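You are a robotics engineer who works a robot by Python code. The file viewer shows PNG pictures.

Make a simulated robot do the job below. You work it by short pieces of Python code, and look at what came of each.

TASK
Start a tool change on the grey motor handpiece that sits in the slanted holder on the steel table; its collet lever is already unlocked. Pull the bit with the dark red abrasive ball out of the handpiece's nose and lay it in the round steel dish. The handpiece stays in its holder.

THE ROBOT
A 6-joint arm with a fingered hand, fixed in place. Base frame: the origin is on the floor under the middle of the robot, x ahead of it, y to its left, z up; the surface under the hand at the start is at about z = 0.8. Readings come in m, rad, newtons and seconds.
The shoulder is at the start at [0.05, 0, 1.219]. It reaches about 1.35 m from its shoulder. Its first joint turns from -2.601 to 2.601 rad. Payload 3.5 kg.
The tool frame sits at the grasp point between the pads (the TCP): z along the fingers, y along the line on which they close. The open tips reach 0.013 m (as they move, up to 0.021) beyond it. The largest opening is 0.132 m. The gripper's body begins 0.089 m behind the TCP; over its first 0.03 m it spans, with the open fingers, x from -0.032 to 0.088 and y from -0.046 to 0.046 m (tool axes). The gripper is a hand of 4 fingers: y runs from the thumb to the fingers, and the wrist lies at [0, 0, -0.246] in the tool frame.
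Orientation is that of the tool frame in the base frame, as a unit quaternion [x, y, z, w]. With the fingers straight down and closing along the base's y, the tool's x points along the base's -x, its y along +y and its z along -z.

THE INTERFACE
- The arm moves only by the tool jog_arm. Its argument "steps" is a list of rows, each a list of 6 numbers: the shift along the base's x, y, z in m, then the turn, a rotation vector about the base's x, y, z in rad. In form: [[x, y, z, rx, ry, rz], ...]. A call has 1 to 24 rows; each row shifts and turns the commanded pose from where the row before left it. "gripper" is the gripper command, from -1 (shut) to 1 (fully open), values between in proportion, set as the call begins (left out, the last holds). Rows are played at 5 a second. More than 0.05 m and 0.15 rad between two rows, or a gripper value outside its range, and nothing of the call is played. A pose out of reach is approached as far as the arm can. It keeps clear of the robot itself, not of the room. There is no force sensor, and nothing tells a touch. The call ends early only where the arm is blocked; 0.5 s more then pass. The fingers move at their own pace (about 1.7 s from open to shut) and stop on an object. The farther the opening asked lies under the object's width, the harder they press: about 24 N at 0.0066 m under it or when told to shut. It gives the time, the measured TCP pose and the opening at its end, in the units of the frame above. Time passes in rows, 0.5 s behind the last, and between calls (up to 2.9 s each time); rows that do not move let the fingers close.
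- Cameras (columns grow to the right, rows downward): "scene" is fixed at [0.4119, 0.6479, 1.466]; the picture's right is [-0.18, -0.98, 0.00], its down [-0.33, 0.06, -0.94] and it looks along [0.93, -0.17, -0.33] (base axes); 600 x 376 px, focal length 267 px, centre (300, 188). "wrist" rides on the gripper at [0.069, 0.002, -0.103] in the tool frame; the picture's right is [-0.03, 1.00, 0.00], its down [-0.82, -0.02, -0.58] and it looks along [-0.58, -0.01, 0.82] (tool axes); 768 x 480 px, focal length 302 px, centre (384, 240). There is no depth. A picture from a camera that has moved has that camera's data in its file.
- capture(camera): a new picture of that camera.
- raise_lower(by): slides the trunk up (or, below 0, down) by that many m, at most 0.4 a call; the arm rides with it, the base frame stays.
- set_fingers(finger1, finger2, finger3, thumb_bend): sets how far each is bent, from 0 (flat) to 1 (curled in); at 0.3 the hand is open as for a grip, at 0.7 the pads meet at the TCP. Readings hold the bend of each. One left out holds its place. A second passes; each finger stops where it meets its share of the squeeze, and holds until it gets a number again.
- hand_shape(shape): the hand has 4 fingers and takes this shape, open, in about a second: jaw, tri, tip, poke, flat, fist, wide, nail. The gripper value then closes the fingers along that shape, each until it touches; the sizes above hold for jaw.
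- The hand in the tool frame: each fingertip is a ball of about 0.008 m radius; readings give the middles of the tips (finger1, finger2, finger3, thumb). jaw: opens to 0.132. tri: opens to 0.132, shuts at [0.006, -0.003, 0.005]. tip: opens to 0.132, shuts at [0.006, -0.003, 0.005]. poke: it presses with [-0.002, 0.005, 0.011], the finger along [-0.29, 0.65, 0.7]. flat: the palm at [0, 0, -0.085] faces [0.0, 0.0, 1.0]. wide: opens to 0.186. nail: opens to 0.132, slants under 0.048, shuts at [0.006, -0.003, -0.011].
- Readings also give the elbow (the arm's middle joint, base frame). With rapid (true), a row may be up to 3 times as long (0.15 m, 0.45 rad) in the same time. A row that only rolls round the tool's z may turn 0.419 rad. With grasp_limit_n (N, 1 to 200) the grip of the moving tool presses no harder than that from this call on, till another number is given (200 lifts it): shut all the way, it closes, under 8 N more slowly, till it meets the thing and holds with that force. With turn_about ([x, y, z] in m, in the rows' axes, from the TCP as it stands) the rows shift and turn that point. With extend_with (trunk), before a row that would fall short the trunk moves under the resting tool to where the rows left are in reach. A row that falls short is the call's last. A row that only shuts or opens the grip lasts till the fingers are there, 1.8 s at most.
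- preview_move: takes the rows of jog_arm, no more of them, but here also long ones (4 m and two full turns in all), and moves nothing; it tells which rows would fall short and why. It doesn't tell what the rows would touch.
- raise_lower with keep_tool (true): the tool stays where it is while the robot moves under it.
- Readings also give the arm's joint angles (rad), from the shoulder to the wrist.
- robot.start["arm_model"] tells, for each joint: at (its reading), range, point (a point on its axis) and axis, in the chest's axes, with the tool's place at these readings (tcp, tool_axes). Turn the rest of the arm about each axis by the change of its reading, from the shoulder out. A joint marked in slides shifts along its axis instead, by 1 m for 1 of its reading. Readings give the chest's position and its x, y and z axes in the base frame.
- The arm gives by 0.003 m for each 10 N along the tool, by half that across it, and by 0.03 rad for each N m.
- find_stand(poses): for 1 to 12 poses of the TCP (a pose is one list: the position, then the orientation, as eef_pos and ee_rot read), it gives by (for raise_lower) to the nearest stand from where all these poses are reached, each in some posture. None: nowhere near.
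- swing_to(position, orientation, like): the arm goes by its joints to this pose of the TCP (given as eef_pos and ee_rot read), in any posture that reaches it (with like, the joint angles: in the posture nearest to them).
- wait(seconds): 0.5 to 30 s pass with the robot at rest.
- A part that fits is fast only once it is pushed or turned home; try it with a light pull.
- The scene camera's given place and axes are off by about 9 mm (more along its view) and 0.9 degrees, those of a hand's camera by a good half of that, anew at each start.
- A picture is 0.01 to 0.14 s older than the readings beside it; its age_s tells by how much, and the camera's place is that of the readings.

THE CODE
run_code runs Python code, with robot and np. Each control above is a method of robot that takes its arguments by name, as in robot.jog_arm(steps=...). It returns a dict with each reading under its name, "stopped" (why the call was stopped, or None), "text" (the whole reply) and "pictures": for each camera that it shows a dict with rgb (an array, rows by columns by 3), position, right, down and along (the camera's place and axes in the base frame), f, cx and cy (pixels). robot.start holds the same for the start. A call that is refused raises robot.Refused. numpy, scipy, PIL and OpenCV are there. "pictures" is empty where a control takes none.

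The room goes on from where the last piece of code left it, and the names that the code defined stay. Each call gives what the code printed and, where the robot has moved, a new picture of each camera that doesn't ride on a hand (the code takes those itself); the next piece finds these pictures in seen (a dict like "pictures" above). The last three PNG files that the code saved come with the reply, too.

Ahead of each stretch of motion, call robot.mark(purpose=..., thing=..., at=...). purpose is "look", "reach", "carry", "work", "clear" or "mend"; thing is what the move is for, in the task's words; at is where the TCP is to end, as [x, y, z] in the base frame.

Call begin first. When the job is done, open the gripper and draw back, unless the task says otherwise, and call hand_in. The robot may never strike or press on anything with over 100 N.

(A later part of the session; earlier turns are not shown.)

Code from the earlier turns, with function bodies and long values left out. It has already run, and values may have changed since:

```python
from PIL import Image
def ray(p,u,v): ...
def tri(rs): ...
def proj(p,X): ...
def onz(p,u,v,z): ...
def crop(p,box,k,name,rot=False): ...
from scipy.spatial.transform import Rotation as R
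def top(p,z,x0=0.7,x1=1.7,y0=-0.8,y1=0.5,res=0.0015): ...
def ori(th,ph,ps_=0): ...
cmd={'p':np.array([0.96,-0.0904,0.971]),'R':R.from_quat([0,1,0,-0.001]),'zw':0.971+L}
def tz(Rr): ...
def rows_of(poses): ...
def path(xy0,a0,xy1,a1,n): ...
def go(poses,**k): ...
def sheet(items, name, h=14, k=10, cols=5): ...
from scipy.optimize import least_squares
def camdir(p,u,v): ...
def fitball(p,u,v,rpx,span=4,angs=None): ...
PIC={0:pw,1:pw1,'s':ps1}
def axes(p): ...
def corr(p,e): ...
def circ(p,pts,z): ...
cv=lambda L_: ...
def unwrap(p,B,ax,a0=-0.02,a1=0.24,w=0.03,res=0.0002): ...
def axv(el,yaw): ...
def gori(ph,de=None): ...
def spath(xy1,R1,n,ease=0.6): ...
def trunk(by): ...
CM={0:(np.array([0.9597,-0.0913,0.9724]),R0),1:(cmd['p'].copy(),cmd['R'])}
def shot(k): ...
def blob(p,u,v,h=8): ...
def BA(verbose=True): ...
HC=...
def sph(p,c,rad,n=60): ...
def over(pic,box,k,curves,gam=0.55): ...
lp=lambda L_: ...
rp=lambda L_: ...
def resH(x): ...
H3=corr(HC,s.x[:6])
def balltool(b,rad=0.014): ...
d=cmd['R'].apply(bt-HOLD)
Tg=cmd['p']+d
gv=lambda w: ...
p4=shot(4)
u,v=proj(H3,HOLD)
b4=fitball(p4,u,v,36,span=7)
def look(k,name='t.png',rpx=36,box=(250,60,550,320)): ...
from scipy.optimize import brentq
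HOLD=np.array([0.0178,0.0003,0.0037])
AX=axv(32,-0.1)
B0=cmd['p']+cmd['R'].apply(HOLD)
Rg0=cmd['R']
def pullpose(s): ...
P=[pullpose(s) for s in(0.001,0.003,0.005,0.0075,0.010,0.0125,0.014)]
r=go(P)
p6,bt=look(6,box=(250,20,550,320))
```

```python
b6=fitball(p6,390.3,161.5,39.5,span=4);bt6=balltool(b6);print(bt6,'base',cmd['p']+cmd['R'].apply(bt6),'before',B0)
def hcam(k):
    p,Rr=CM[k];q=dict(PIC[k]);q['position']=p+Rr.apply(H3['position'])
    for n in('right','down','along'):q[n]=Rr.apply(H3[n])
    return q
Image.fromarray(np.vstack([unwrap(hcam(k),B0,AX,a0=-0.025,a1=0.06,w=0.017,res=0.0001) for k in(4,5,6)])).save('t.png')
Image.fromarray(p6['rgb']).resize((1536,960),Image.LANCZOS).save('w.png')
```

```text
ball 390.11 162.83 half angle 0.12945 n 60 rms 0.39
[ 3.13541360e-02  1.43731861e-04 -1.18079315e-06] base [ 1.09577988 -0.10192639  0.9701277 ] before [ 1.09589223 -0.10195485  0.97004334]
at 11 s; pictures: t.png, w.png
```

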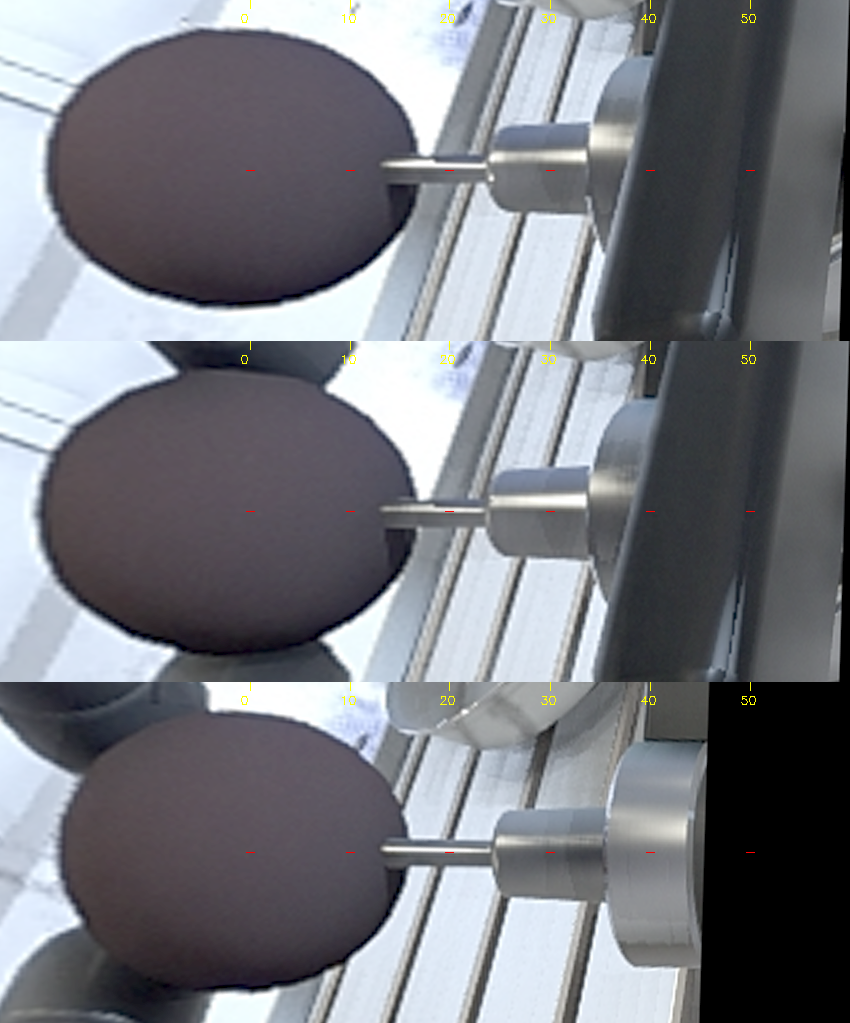

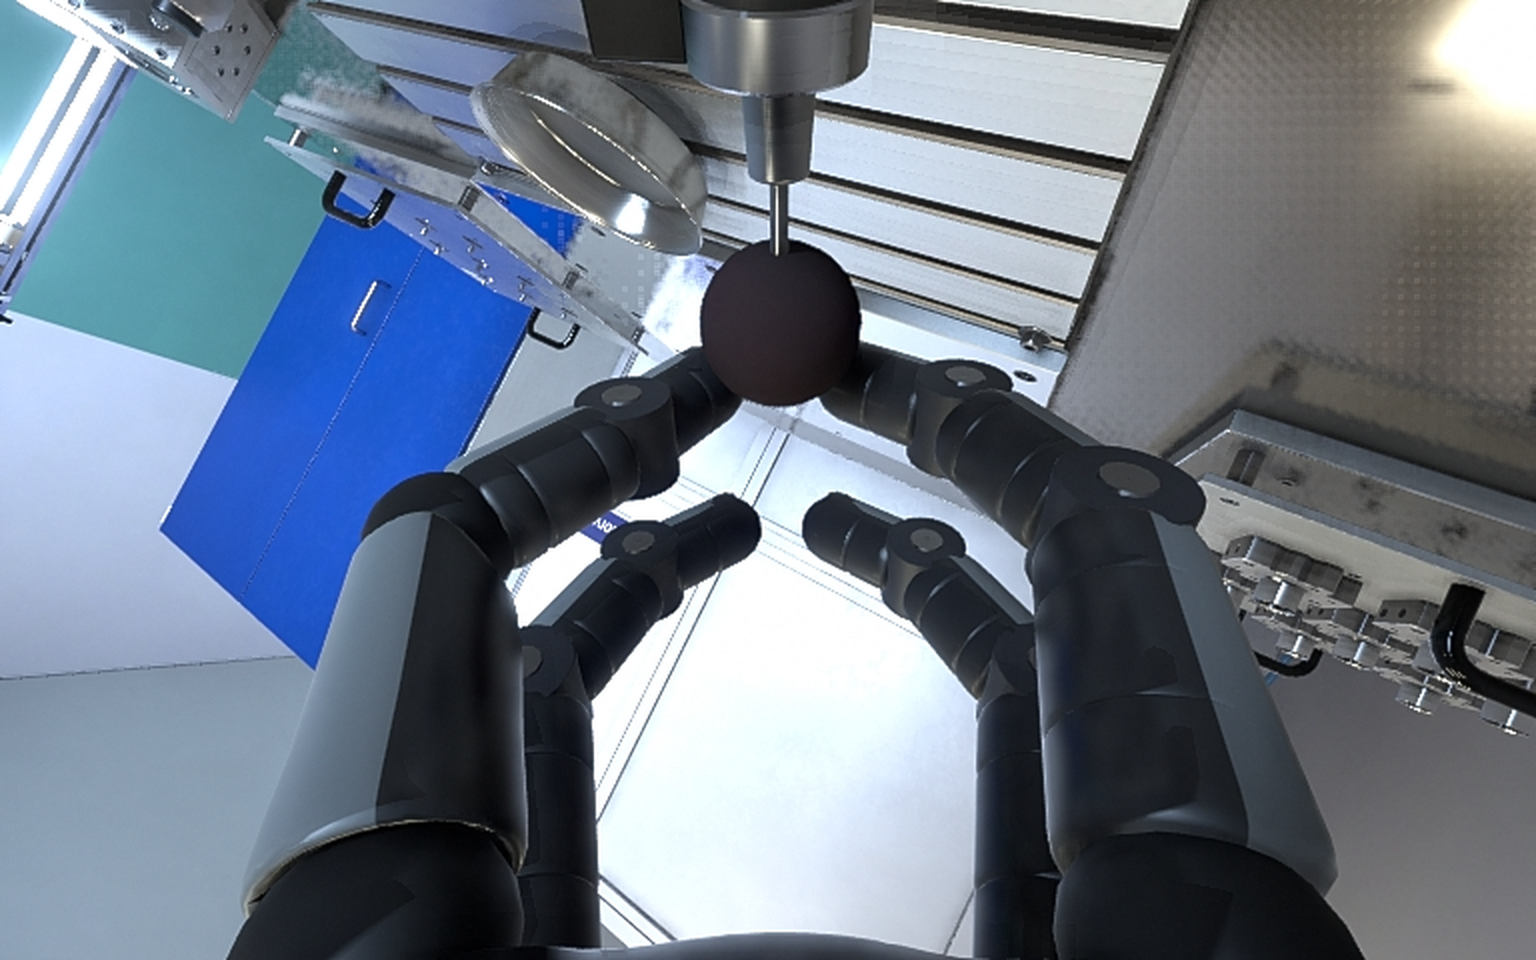

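```python
B0=np.array([1.09583,-0.10194,0.97008]);HOLD=np.array([0.005,0.0002,0.002])
Pg=pullpose(0.0);print(Pg[0],(Pg[1]*Rg0.inv()).as_rotvec())
robot.mark(purpose='mend',thing='bit with the dark red abrasive ball',at=[float(a) for a in Pg[0]])
P=[(cmd['p'].copy(),cmd['R'])]+spath(Pg[0][:2],Pg[1],5)
r=go(P,gripper=gv(0.044))
p7=shot(7)
Image.fromarray(over(p7,(250,100,550,340),4,[(sph(H3,HOLD,0.014,60),(0,255,0))]+[(sph(H3,t,0.008,30),(255,0,0)) for t in r['fingertips']])).save('t.png')
crop(robot.capture(camera='scene')['pictures']['scene'],(440,200,560,310),9,'s.png')
```

```text
[ 1.09787311 -0.1009753   0.97497235] [ 0.09811637 -0.00017125  0.06131001]
time_s: 13.2
eef_pos: [1.0993, -0.102, 0.9776]
ee_rot: [0.033, 0.901, -0.187, 0.391]
grip_width: 0.044
shape: jaw
bend: [0.57, 0.57, 0.57, 0.57]
fingertips: [[0.0179, 0.0297, 0.0053], [-0.0182, 0.0299, 0.0051], [-0.0188, -0.0303, 0.0046], [0.0175, -0.0305, 0.0046]]
joint angles: [0.014, 0.0, 0.173, 0.227, -0.515, -0.799, -1.297]
elbow: [0.83, -0.0131, 1.1293]
joints allow a turn about the tool's z of: [4.189, -1.571]
trunk travel left (down, up): [-0.796, 0.174]
chest position: [-0.0008, 0.0002, 1.1297]
chest axes: [[1.0, 0.0, 0.0], [0.0, 1.0, 0.0], [0.0, 0.0, 1.0]]
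cmd [ 1.0979 -0.101   0.975 ] rot err [-0.0021 -0.0015 -0.0011]
at 13 s; pictures: scene, t.png, s.png
```

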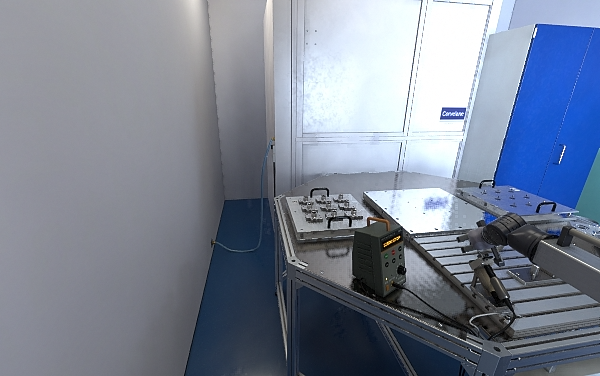

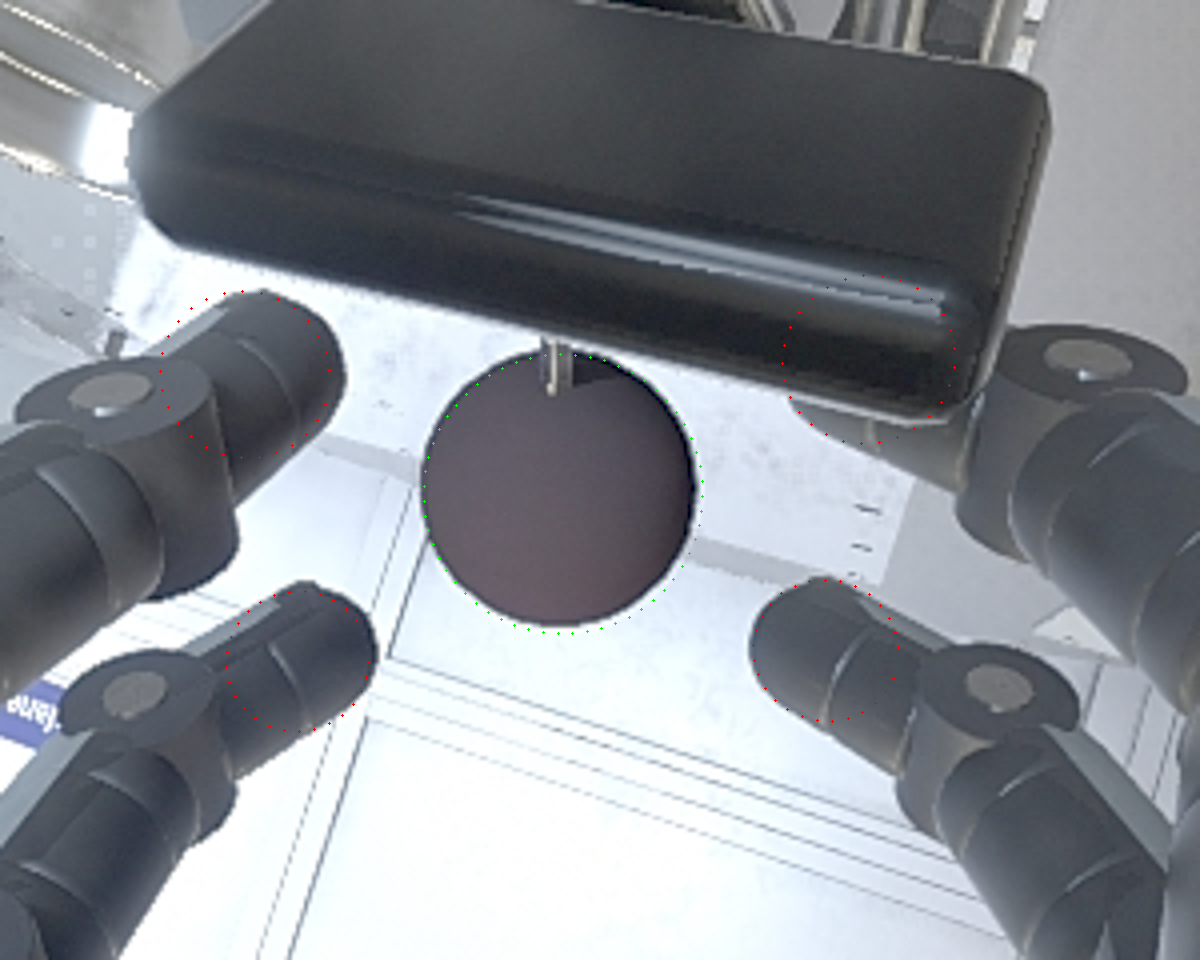

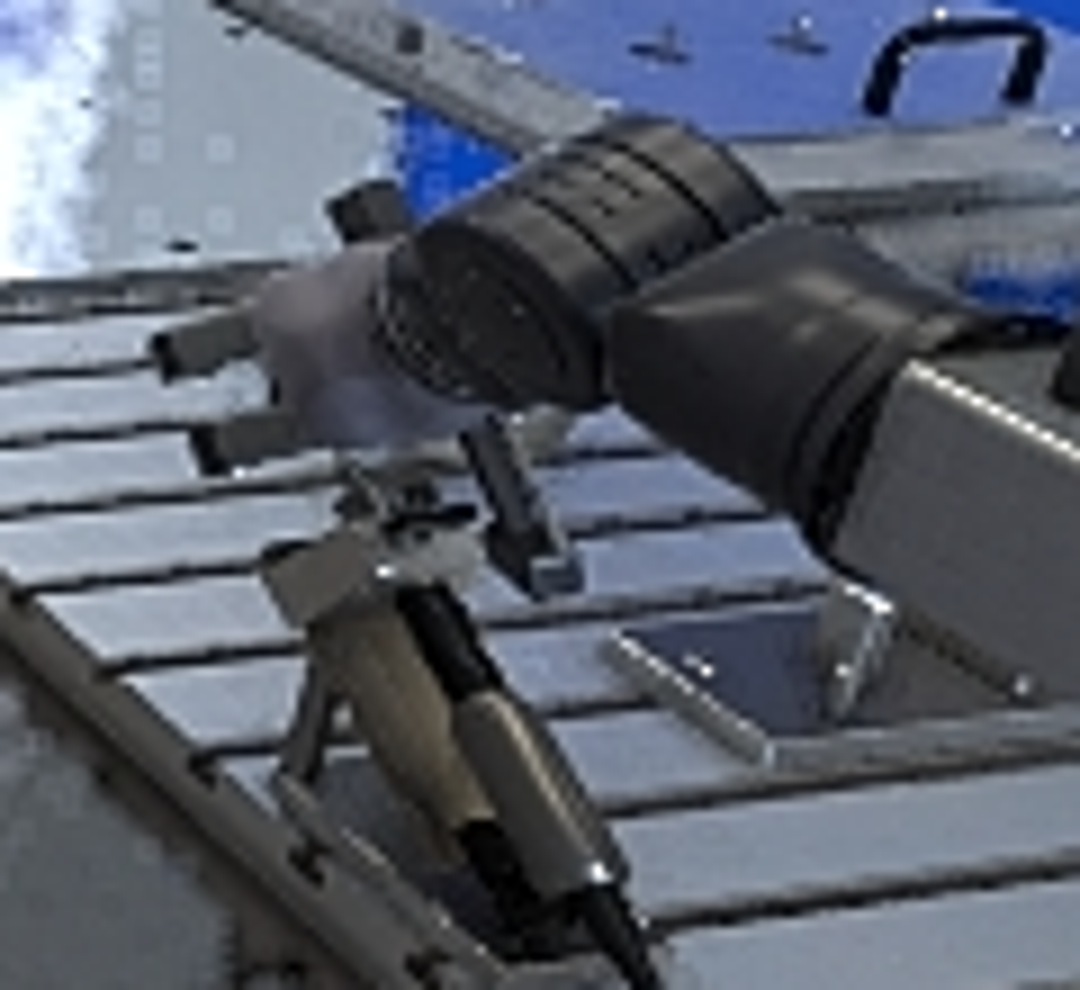

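```python
b7=fitball(p7,389.7,222,34.5,span=4);print(balltool(b7))
robot.mark(purpose='reach',thing='bit with the dark red abrasive ball',at=[float(a) for a in cmd['p']])
r=robot.jog_arm(steps=[[0,0,0,0,0,0]],gripper=-1,grasp_limit_n=200);print(r['text'])
p8=shot(8)
Image.fromarray(over(p8,(250,100,550,340),4,[(sph(H3,HOLD,0.014,60),(0,255,0))]+[(sph(H3,t,0.008,30),(255,0,0)) for t in r['fingertips']])).save('t.png')
```

```text
ball 389.56 222.29 half angle 0.11445 n 83 rms 0.29
[ 0.00527137 -0.00027642  0.00270346]
time_s: 14.9
eef_pos: [1.0995, -0.1022, 0.9774]
ee_rot: [0.034, 0.901, -0.187, 0.391]
grip_width: 0.0123
shape: jaw
bend: [0.65, 0.69, 0.69, 0.65]
fingertips: [[0.0181, 0.0166, 0.0056], [-0.0177, 0.0098, 0.0051], [-0.0177, -0.0109, 0.0058], [0.0197, -0.0179, 0.006]]
joint angles: [0.014, 0.0, 0.173, 0.227, -0.515, -0.801, -1.295]
elbow: [0.83, -0.0131, 1.1293]
joints allow a turn about the tool's z of: [4.189, -1.571]
trunk travel left (down, up): [-0.796, 0.174]
chest position: [-0.0007, 0.0002, 1.1297]
chest axes: [[1.0, 0.0, -0.0001], [0.0, 1.0, 0.0], [0.0001, 0.0, 1.0]]
at 15 s; pictures: scene, t.png
```

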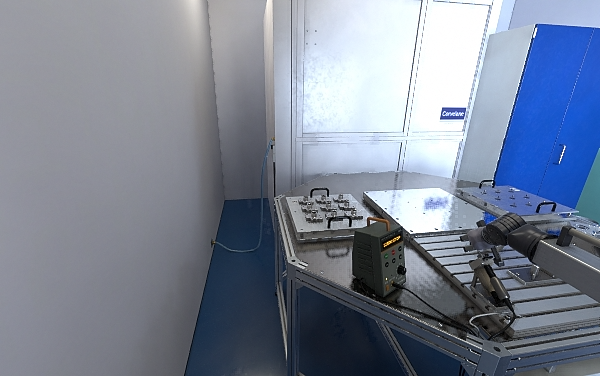

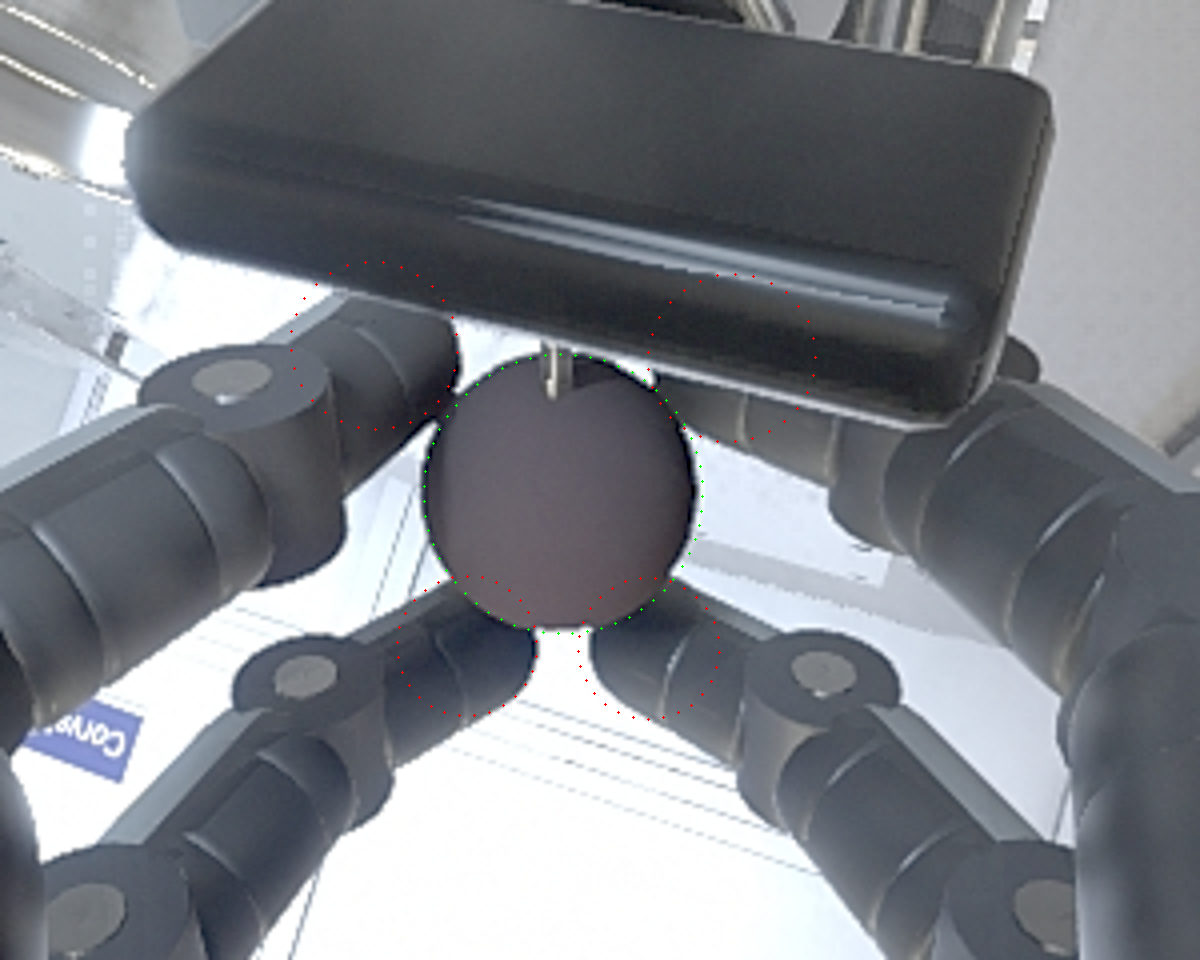

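```python
r=robot.wait(seconds=0.5);print(r['text'])
p8=shot(8)
b8=fitball(p8,389.7,223,34.5,span=4);print(balltool(b8))
Image.fromarray(over(p8,(250,100,550,340),4,[(sph(H3,HOLD,0.014,60),(0,255,0))]+[(sph(H3,t,0.008,30),(255,0,0)) for t in r['fingertips']])).save('t.png')
Image.fromarray(p8['rgb']).resize((1536,960),Image.LANCZOS).save('w.png')
```

```text
time_s: 15.4
eef_pos: [1.1004, -0.1025, 0.9764]
ee_rot: [0.036, 0.901, -0.187, 0.39]
grip_width: 0.0101
shape: jaw
bend: [0.66, 0.71, 0.71, 0.65]
fingertips: [[0.0176, 0.0143, 0.0047], [-0.0176, 0.0049, 0.0038], [-0.0183, -0.0047, 0.0042], [0.0194, -0.0148, 0.0051]]
joint angles: [0.014, 0.0, 0.173, 0.227, -0.515, -0.801, -1.295]
elbow: [0.83, -0.0131, 1.1293]
trunk travel left (down, up): [-0.796, 0.174]
chest position: [0.0004, -0.0002, 1.131]
chest axes: [[1.0, 0.0, -0.0005], [0.0, 1.0, 0.0002], [0.0005, -0.0002, 1.0]]
ball 390.4 224.38 half angle 0.11511 n 36 rms 0.54
[4.92544951e-03 5.58738480e-05 1.66227943e-03]
at 15 s; pictures: scene, t.png, w.png
```

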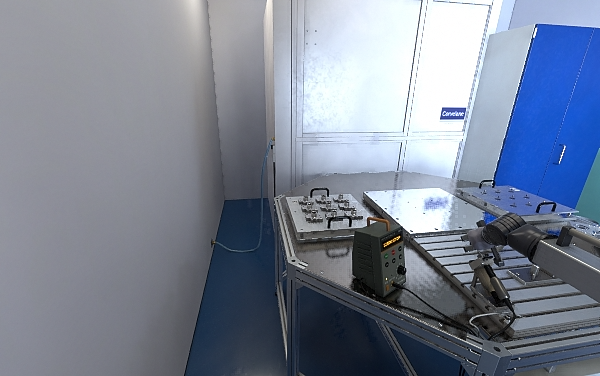

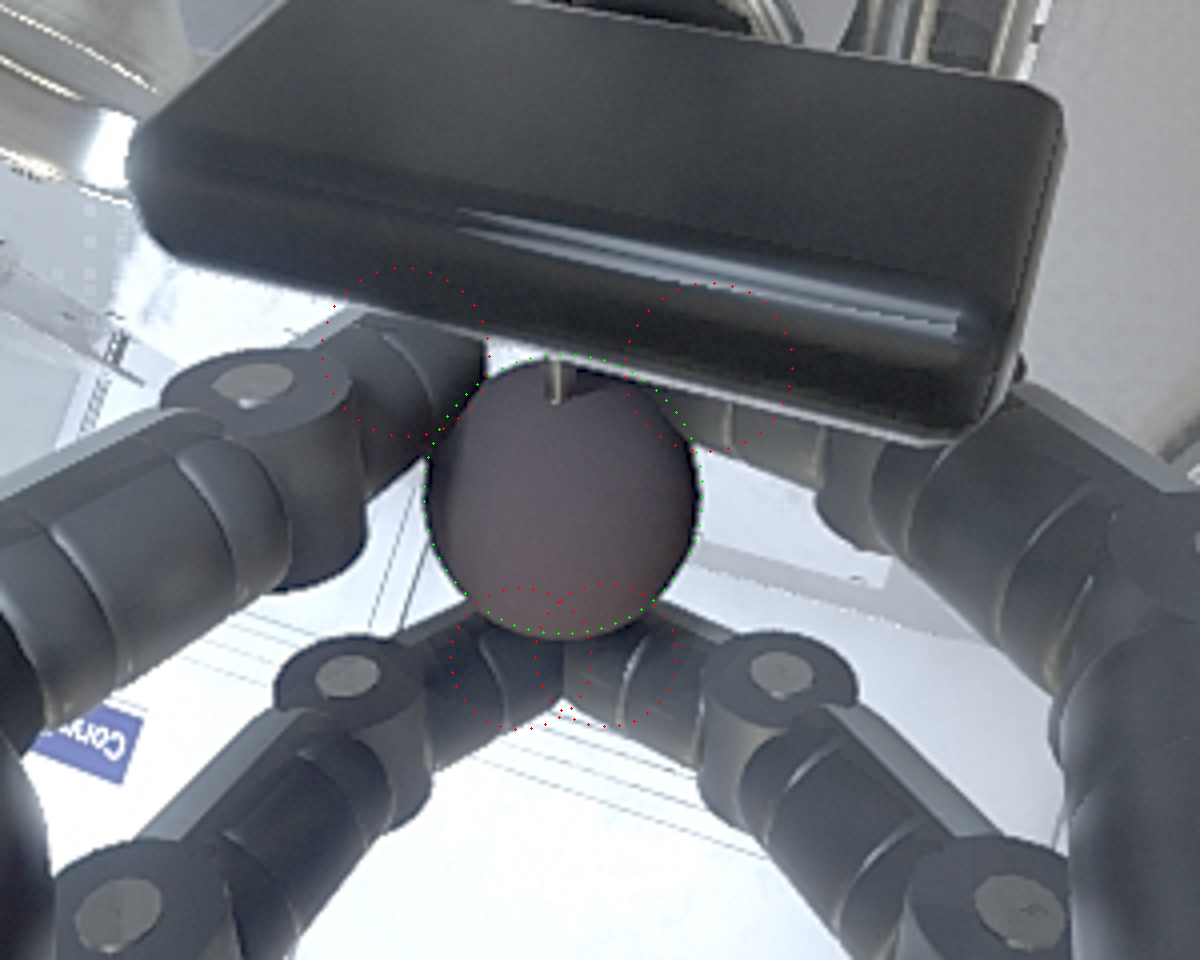

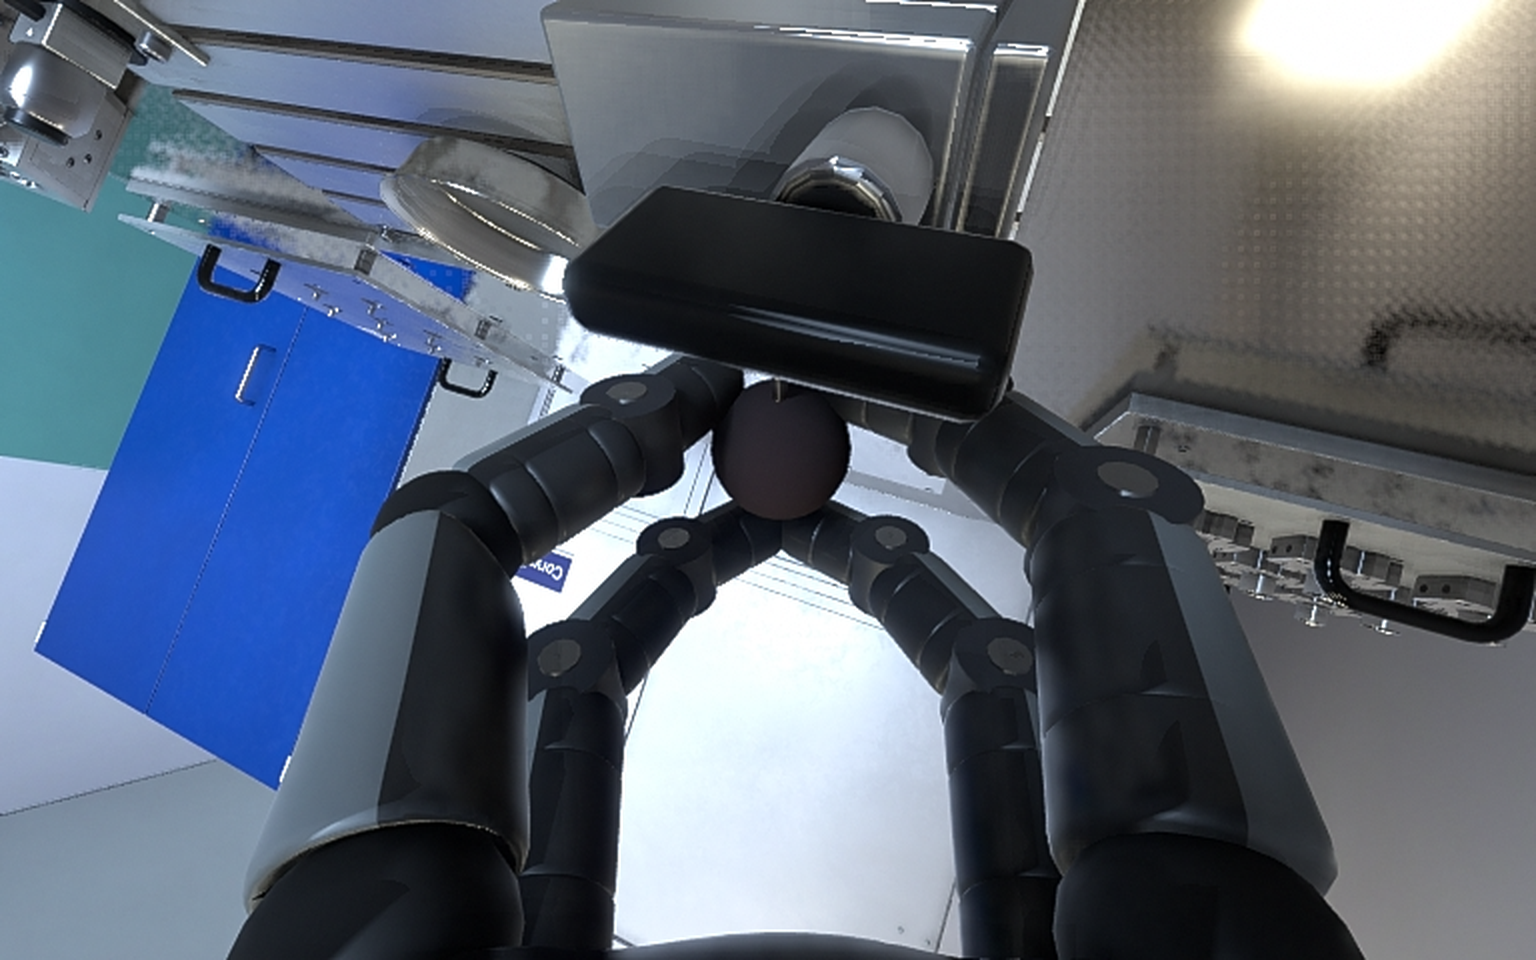

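```python
P=[pullpose(s) for s in(0.001,0.0025,0.0045,0.007,0.0095,0.012,0.014)]
robot.mark(purpose='work',thing='bit with the dark red abrasive ball',at=[float(a) for a in pullpose(0.045)[0]])
r=go(P);p9=shot(9)
Image.fromarray(over(p9,(250,40,550,340),4,[(sph(H3,HOLD,0.014,60),(0,255,0))]+[(sph(H3,t,0.008,30),(255,0,0)) for t in r['fingertips']])).save('t.png')
```

```text
time_s: 17.3
eef_pos: [1.1028, -0.1045, 0.9779]
ee_rot: [0.042, 0.896, -0.228, 0.378]
grip_width: 0.0054
shape: jaw
bend: [0.69, 0.72, 0.72, 0.69]
fingertips: [[0.0175, 0.0096, 0.0039], [-0.0176, 0.0049, 0.0038], [-0.0183, -0.0047, 0.0042], [0.0198, -0.0048, 0.0028]]
joint angles: [-0.003, 0.0, 0.176, 0.23, -0.628, -0.85, -1.23]
elbow: [0.8374, 0.0053, 1.1309]
joints allow a turn about the tool's z of: [4.189, -1.745]
trunk travel left (down, up): [-0.796, 0.174]
chest position: [0.0024, -0.0014, 1.1307]
chest axes: [[1.0, 0.0, -0.0025], [0.0, 1.0, 0.0007], [0.0025, -0.0007, 1.0]]
cmd [ 1.1098 -0.1007  0.9823] rot err [ 0.0051  0.0168 -0.0084]
at 17 s; pictures: scene, t.png
```

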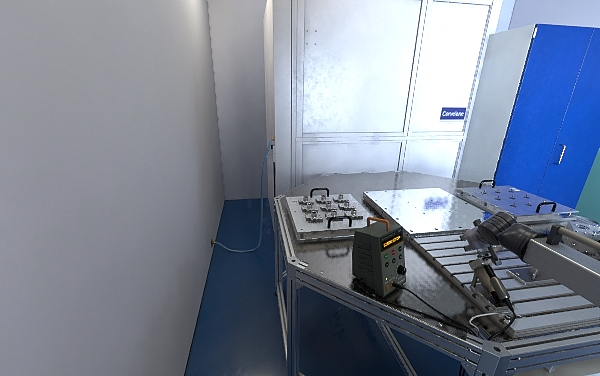

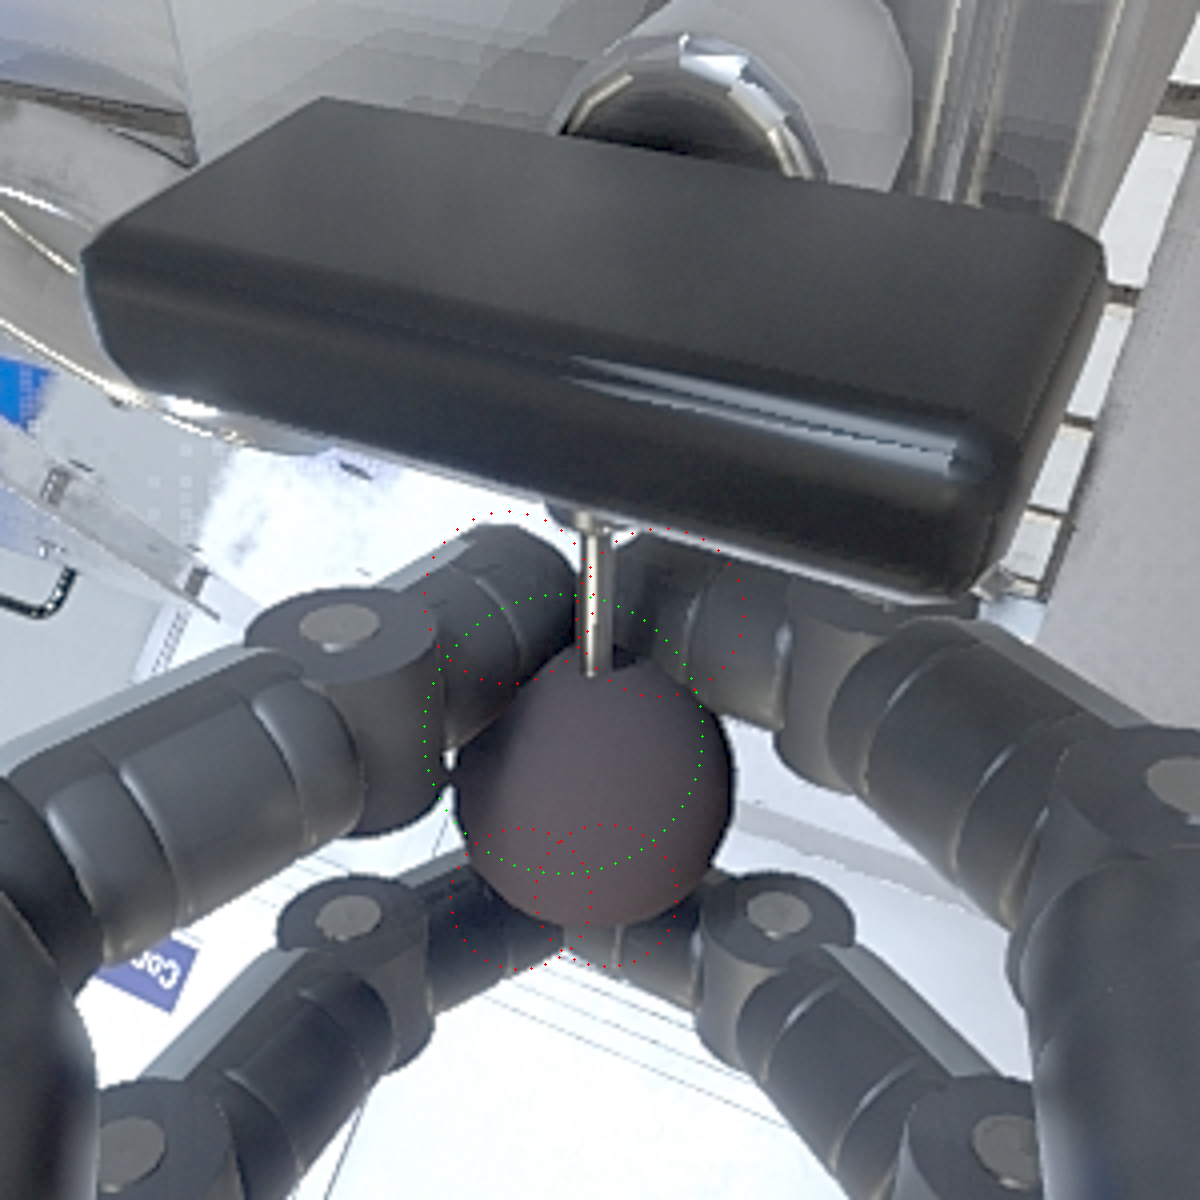

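```python
b9=fitball(p9,398.5,236,35,span=4);bt=balltool(b9);print('tool',bt)
def mcam(k):
    p=PIC[k];return corr(p,s_h)
s_h=np.r_[axes(HC).T@(H3['position']-HC['position']),R.from_matrix(axes(HC).T@axes(H3)).as_rotvec()]
def ballw(k,b):
    q=mcam(k);return q['position']+axes(q)@(camdir(q,*b[:2])*0.014/np.sin(b[2]))
for k,b in((4,b4),(6,b6),(7,b7),(8,b8),(9,b9)):print(k,ballw(k,b).round(4))
r=robot.wait(seconds=0.5);print(r['text']);p10=shot(10)
b10=fitball(p10,398.5,236,35,span=4);print(balltool(b10),ballw(10,b10))
Image.fromarray(np.vstack([unwrap(mcam(k),ballw(k,b),AX,a0=-0.025,a1=0.06,w=0.017,res=0.0001) for k,b in((4,b4),(9,b9),(10,b10))])).save('t.png')
Image.fromarray(p10['rgb']).resize((1536,960),Image.LANCZOS).save('w.png')
crop(robot.capture(camera='scene')['pictures']['scene'],(440,200,560,310),9,'s.png')
```

```text
ball 398.23 235.96 half angle 0.11781 n 20 rms 0.23
tool [ 0.00260564  0.00309981 -0.00326101]
4 [ 1.0981 -0.1041  0.9703]
6 [ 1.0958 -0.1042  0.9731]
7 [ 1.0968 -0.1034  0.9711]
8 [ 1.0978 -0.1035  0.9721]
9 [ 1.1001 -0.1027  0.9751]
time_s: 17.8
eef_pos: [1.1027, -0.1046, 0.978]
ee_rot: [0.041, 0.896, -0.228, 0.378]
grip_width: 0.0054
shape: jaw
bend: [0.69, 0.72, 0.72, 0.69]
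fingertips: [[0.0175, 0.0096, 0.0039], [-0.0176, 0.0049, 0.0038], [-0.0183, -0.0047, 0.0042], [0.0198, -0.0048, 0.0028]]
joint angles: [-0.003, 0.0, 0.176, 0.23, -0.628, -0.85, -1.23]
elbow: [0.8374, 0.0053, 1.1309]
trunk travel left (down, up): [-0.796, 0.174]
chest position: [0.0025, -0.0014, 1.1308]
chest axes: [[1.0, 0.0, -0.0026], [0.0, 1.0, 0.0007], [0.0026, -0.0007, 1.0]]
ball 398.46 235.6 half angle 0.11804 n 19 rms 0.17
[ 0.00285372  0.00318525 -0.00337045] [ 1.09984199 -0.10265497  0.97507333]
at 18 s; pictures: scene, t.png, w.png, s.png
```

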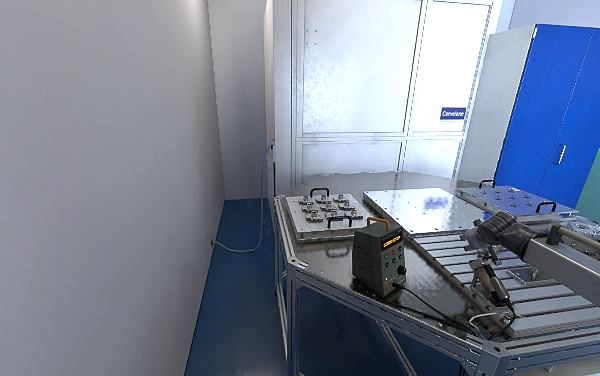

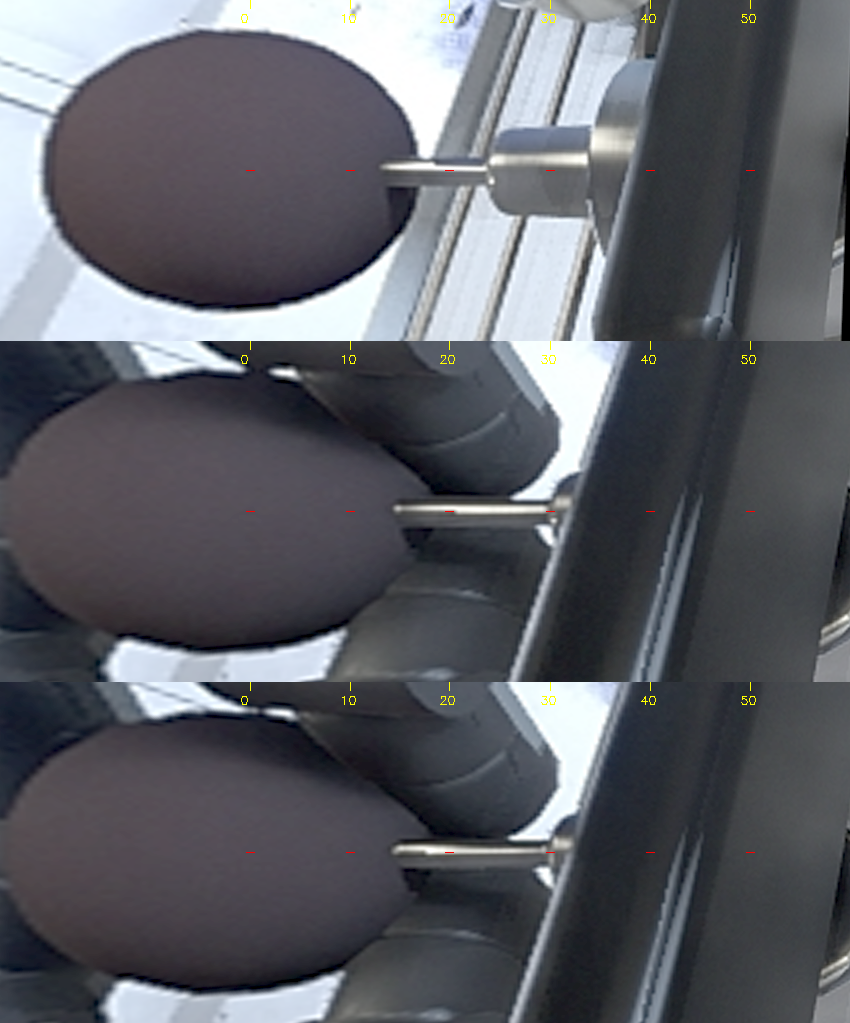

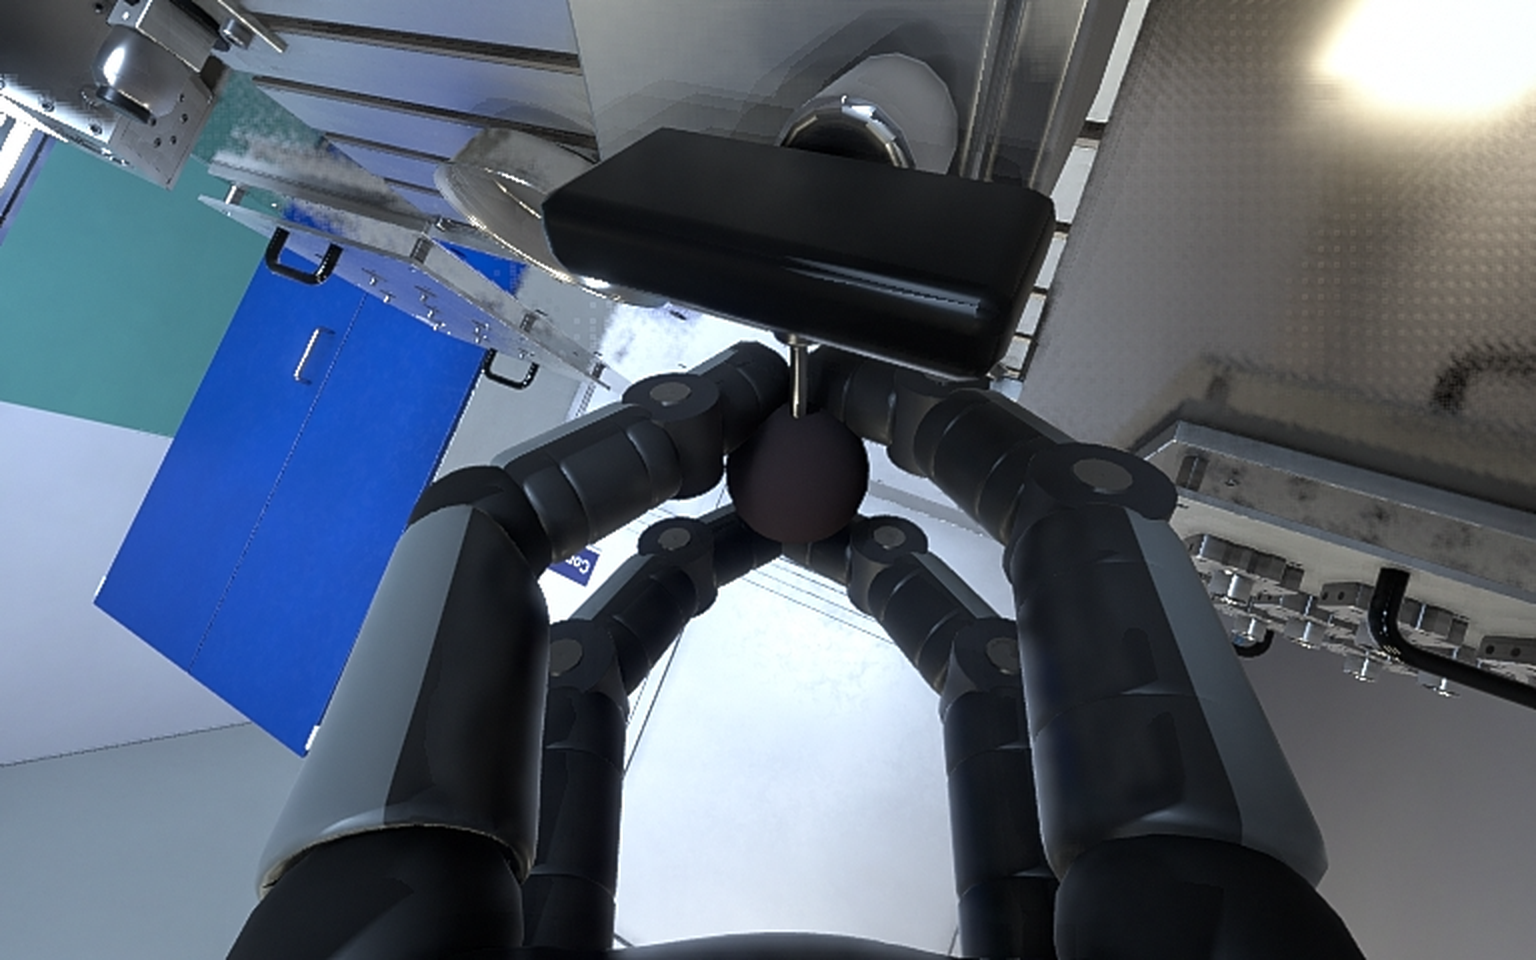

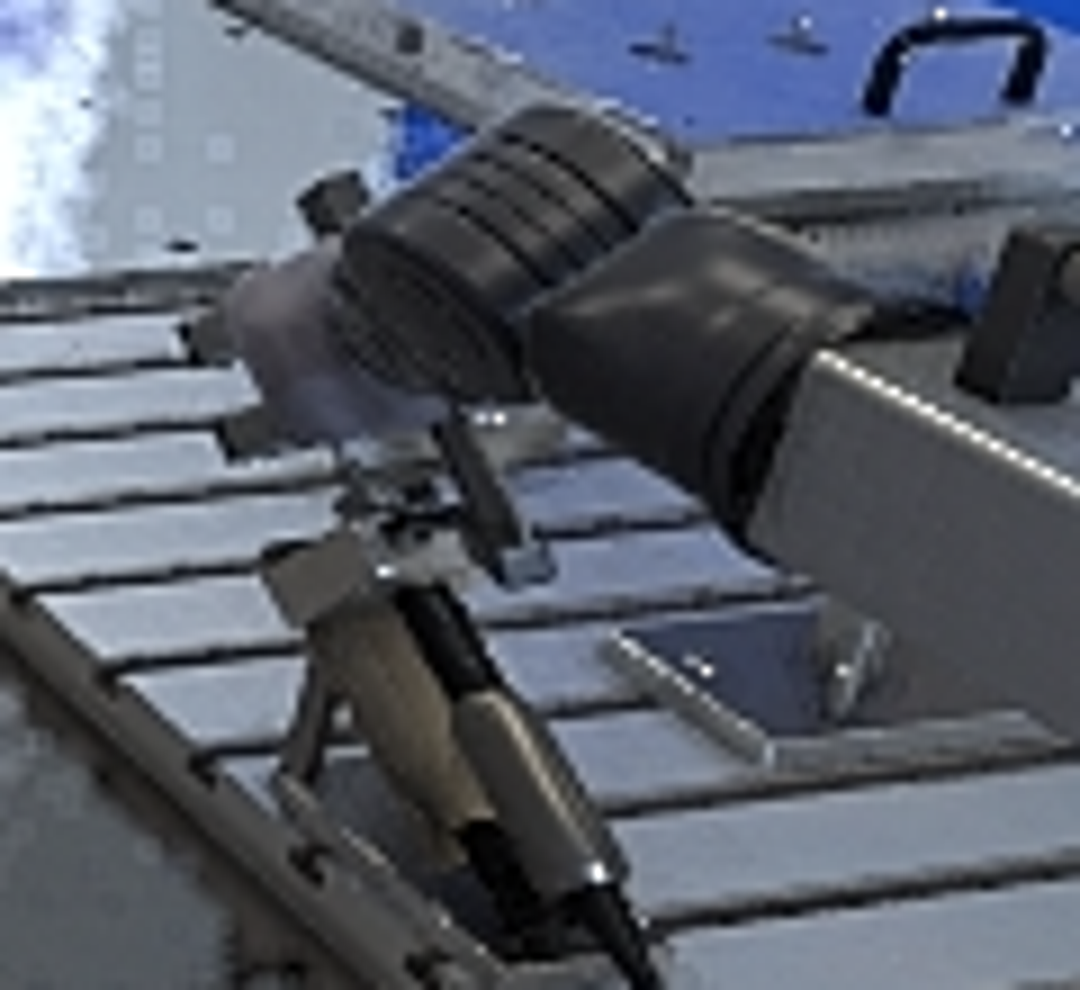

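```python
AM=robot.start['arm_model']
def fk(q):
    Rr=np.eye(3);t=np.zeros(3);J=[]
    for i in range(7):
        a=np.array(AM['axis'][i]);p=np.array(AM['point'][i]);d=q[i]-AM['at'][i]
        J.append((Rr@a,Rr@p+t))
        if not a.any():continue
        if AM['slides'][i]: t=t+Rr@a*d
        else:
            Q=R.from_rotvec(a/np.linalg.norm(a)*d).as_matrix();t=t+Rr@(p-Q@p);Rr=Rr@Q
    tcp=Rr@np.array(AM['tcp'])+t
    return tcp,R.from_matrix(Rr@np.array(AM['tool_axes']).T),J
def ik(p,Rr,q0,zc):
    def full(x):return np.array([x[0],0,x[1]/2-0.027,x[1]/2+0.027,x[2],x[3],x[4]])
    def f(x):
        t,Q,_=fk(full(x));return np.r_[(t+[-0.0008,0.0002,zc]-p)[:2],(Q*Rr.inv()).as_rotvec()]
    s=least_squares(f,[q0[0],q0[2]+q0[3],*q0[4:]]);return s.x,full(s.x)
for k,q in((4,[-0.016,0.0,0.18,0.234,-0.677,-0.85,-1.197]),(5,[-0.014,0.0,0.18,0.234,-0.677,-0.85,-1.197]),(6,[-0.031,0.0,0.187,0.243,-0.77,-0.885,-1.15]),(7,[0.014,0.0,0.173,0.227,-0.515,-0.799,-1.297]),(8,[0.014,0.0,0.173,0.227,-0.515,-0.801,-1.295]),(10,r['joint angles'])):
    x,qf=ik(*CM[k],q,1.13);print(k,'meas-cmd',(np.array([q[0],q[2]+q[3],*q[4:]])-x).round(4))
t,Q,J=fk(r['joint angles'])
for i in(0,2,4,5,6):
    a,p=J[i];print(i,'dTCP/dq',(a if AM['slides'][i] else np.cross(a,t-p)).round(3))
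print(cmd['R'].as_matrix().T.round(3))
# ball from fixed depth guesses, and exposed shank
for dist in(0.119,0.121,0.123):
    bt=H3['position']+axes(H3)@(camdir(H3,*b10[:2])*dist)
    print(dist,bt.round(4),[np.linalg.norm(bt-t_).round(4) for t_ in r['fingertips']])
crop(p10,(350,160,450,285),10,'t.png')
```

```text
4 meas-cmd [0.0009 0.0013 0.0017 0.0027 0.0009]
5 meas-cmd [0.0029 0.0013 0.0017 0.0027 0.0009]
6 meas-cmd [ 0.002   0.0004  0.001   0.0042 -0.003 ]
7 meas-cmd [-0.      0.0016 -0.0047  0.0017  0.0044]
8 meas-cmd [-0.      0.0016 -0.0047 -0.0003  0.0064]
10 meas-cmd [ 0.0049 -0.0089  0.0109 -0.0121 -0.0074]
0 dTCP/dq [-0.106 -1.049 -0.   ]
2 dTCP/dq [1.    0.003 0.   ]
4 dTCP/dq [-0.     0.15  -0.109]
5 dTCP/dq [0.185 0.096 0.132]
6 dTCP/dq [0. 0. 0.]
[[-0.698 -0.107 -0.708]
 [ 0.247  0.893 -0.377]
 [ 0.672 -0.438 -0.597]]
0.119 [ 0.0028  0.0032 -0.0033] [np.float64(0.0176), np.float64(0.0216), np.float64(0.0237), np.float64(0.0198)]
0.121 [ 0.0017  0.0032 -0.0016] [np.float64(0.0179), np.float64(0.0201), np.float64(0.0223), np.float64(0.0203)]
0.123 [0.0005 0.0033 0.    ] [np.float64(0.0185), np.float64(0.0186), np.float64(0.0209), np.float64(0.0211)]
at 18 s; pictures: t.png
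```

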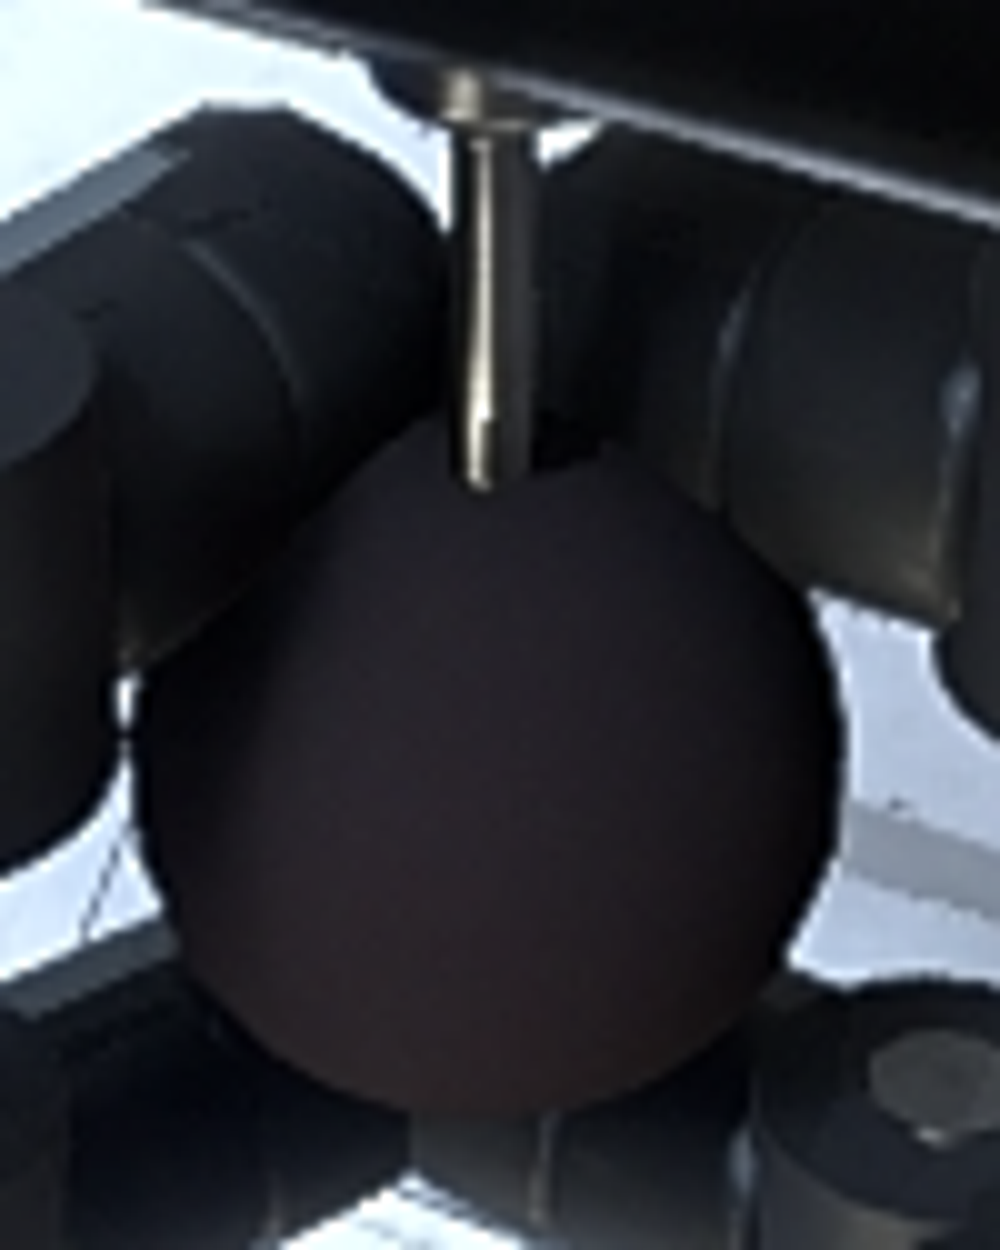

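```python
def state(k,u=398,v=236):
    q=r['joint angles'];x,_=ik(cmd['p'],cmd['R'],q,1.13);print('joint give',(np.array([q[0],q[2]+q[3],*q[4:]])-x).round(4),'tcp give',(np.array(r['eef_pos'])-cmd['p']-[0.001,-0.001,0.002]).round(4))
    p=shot(k)
    Image.fromarray(over(p,(280,60,520,300),5,[(sph(H3,t,0.008,30),(255,0,0)) for t in r['fingertips']])).save('t.png')
    return p
P=[(cmd['p']+[dx,0,0],cmd['R']) for dx in(0.0015,0.0035,0.006,0.008)]
r=go(P);p11=state(11)
```

```text
time_s: 18.7
eef_pos: [1.1023, -0.1067, 0.9791]
ee_rot: [0.042, 0.897, -0.229, 0.376]
grip_width: 0.0047
shape: jaw
bend: [0.69, 0.72, 0.72, 0.7]
fingertips: [[0.0175, 0.0096, 0.0039], [-0.0176, 0.0049, 0.0038], [-0.0183, -0.0047, 0.0042], [0.0187, -0.0031, 0.0013]]
joint angles: [-0.002, 0.0, 0.178, 0.23, -0.628, -0.855, -1.234]
elbow: [0.8383, 0.0008, 1.1318]
joints allow a turn about the tool's z of: [4.189, -1.745]
trunk travel left (down, up): [-0.796, 0.174]
chest position: [0.0023, -0.0011, 1.1312]
chest axes: [[1.0, 0.0001, -0.0023], [-0.0001, 1.0, 0.0004], [0.0023, -0.0004, 1.0]]
stopped in row 3: the arm was blocked; the commanded pose is now the measured one
cmd [ 1.1178 -0.1007  0.9823] rot err [ 0.0039  0.0213 -0.01  ]
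joint give [ 0.0058 -0.0149  0.0109 -0.0171 -0.0114] tcp give [-0.0165 -0.005  -0.0052]
at 19 s; pictures: scene, t.png
```

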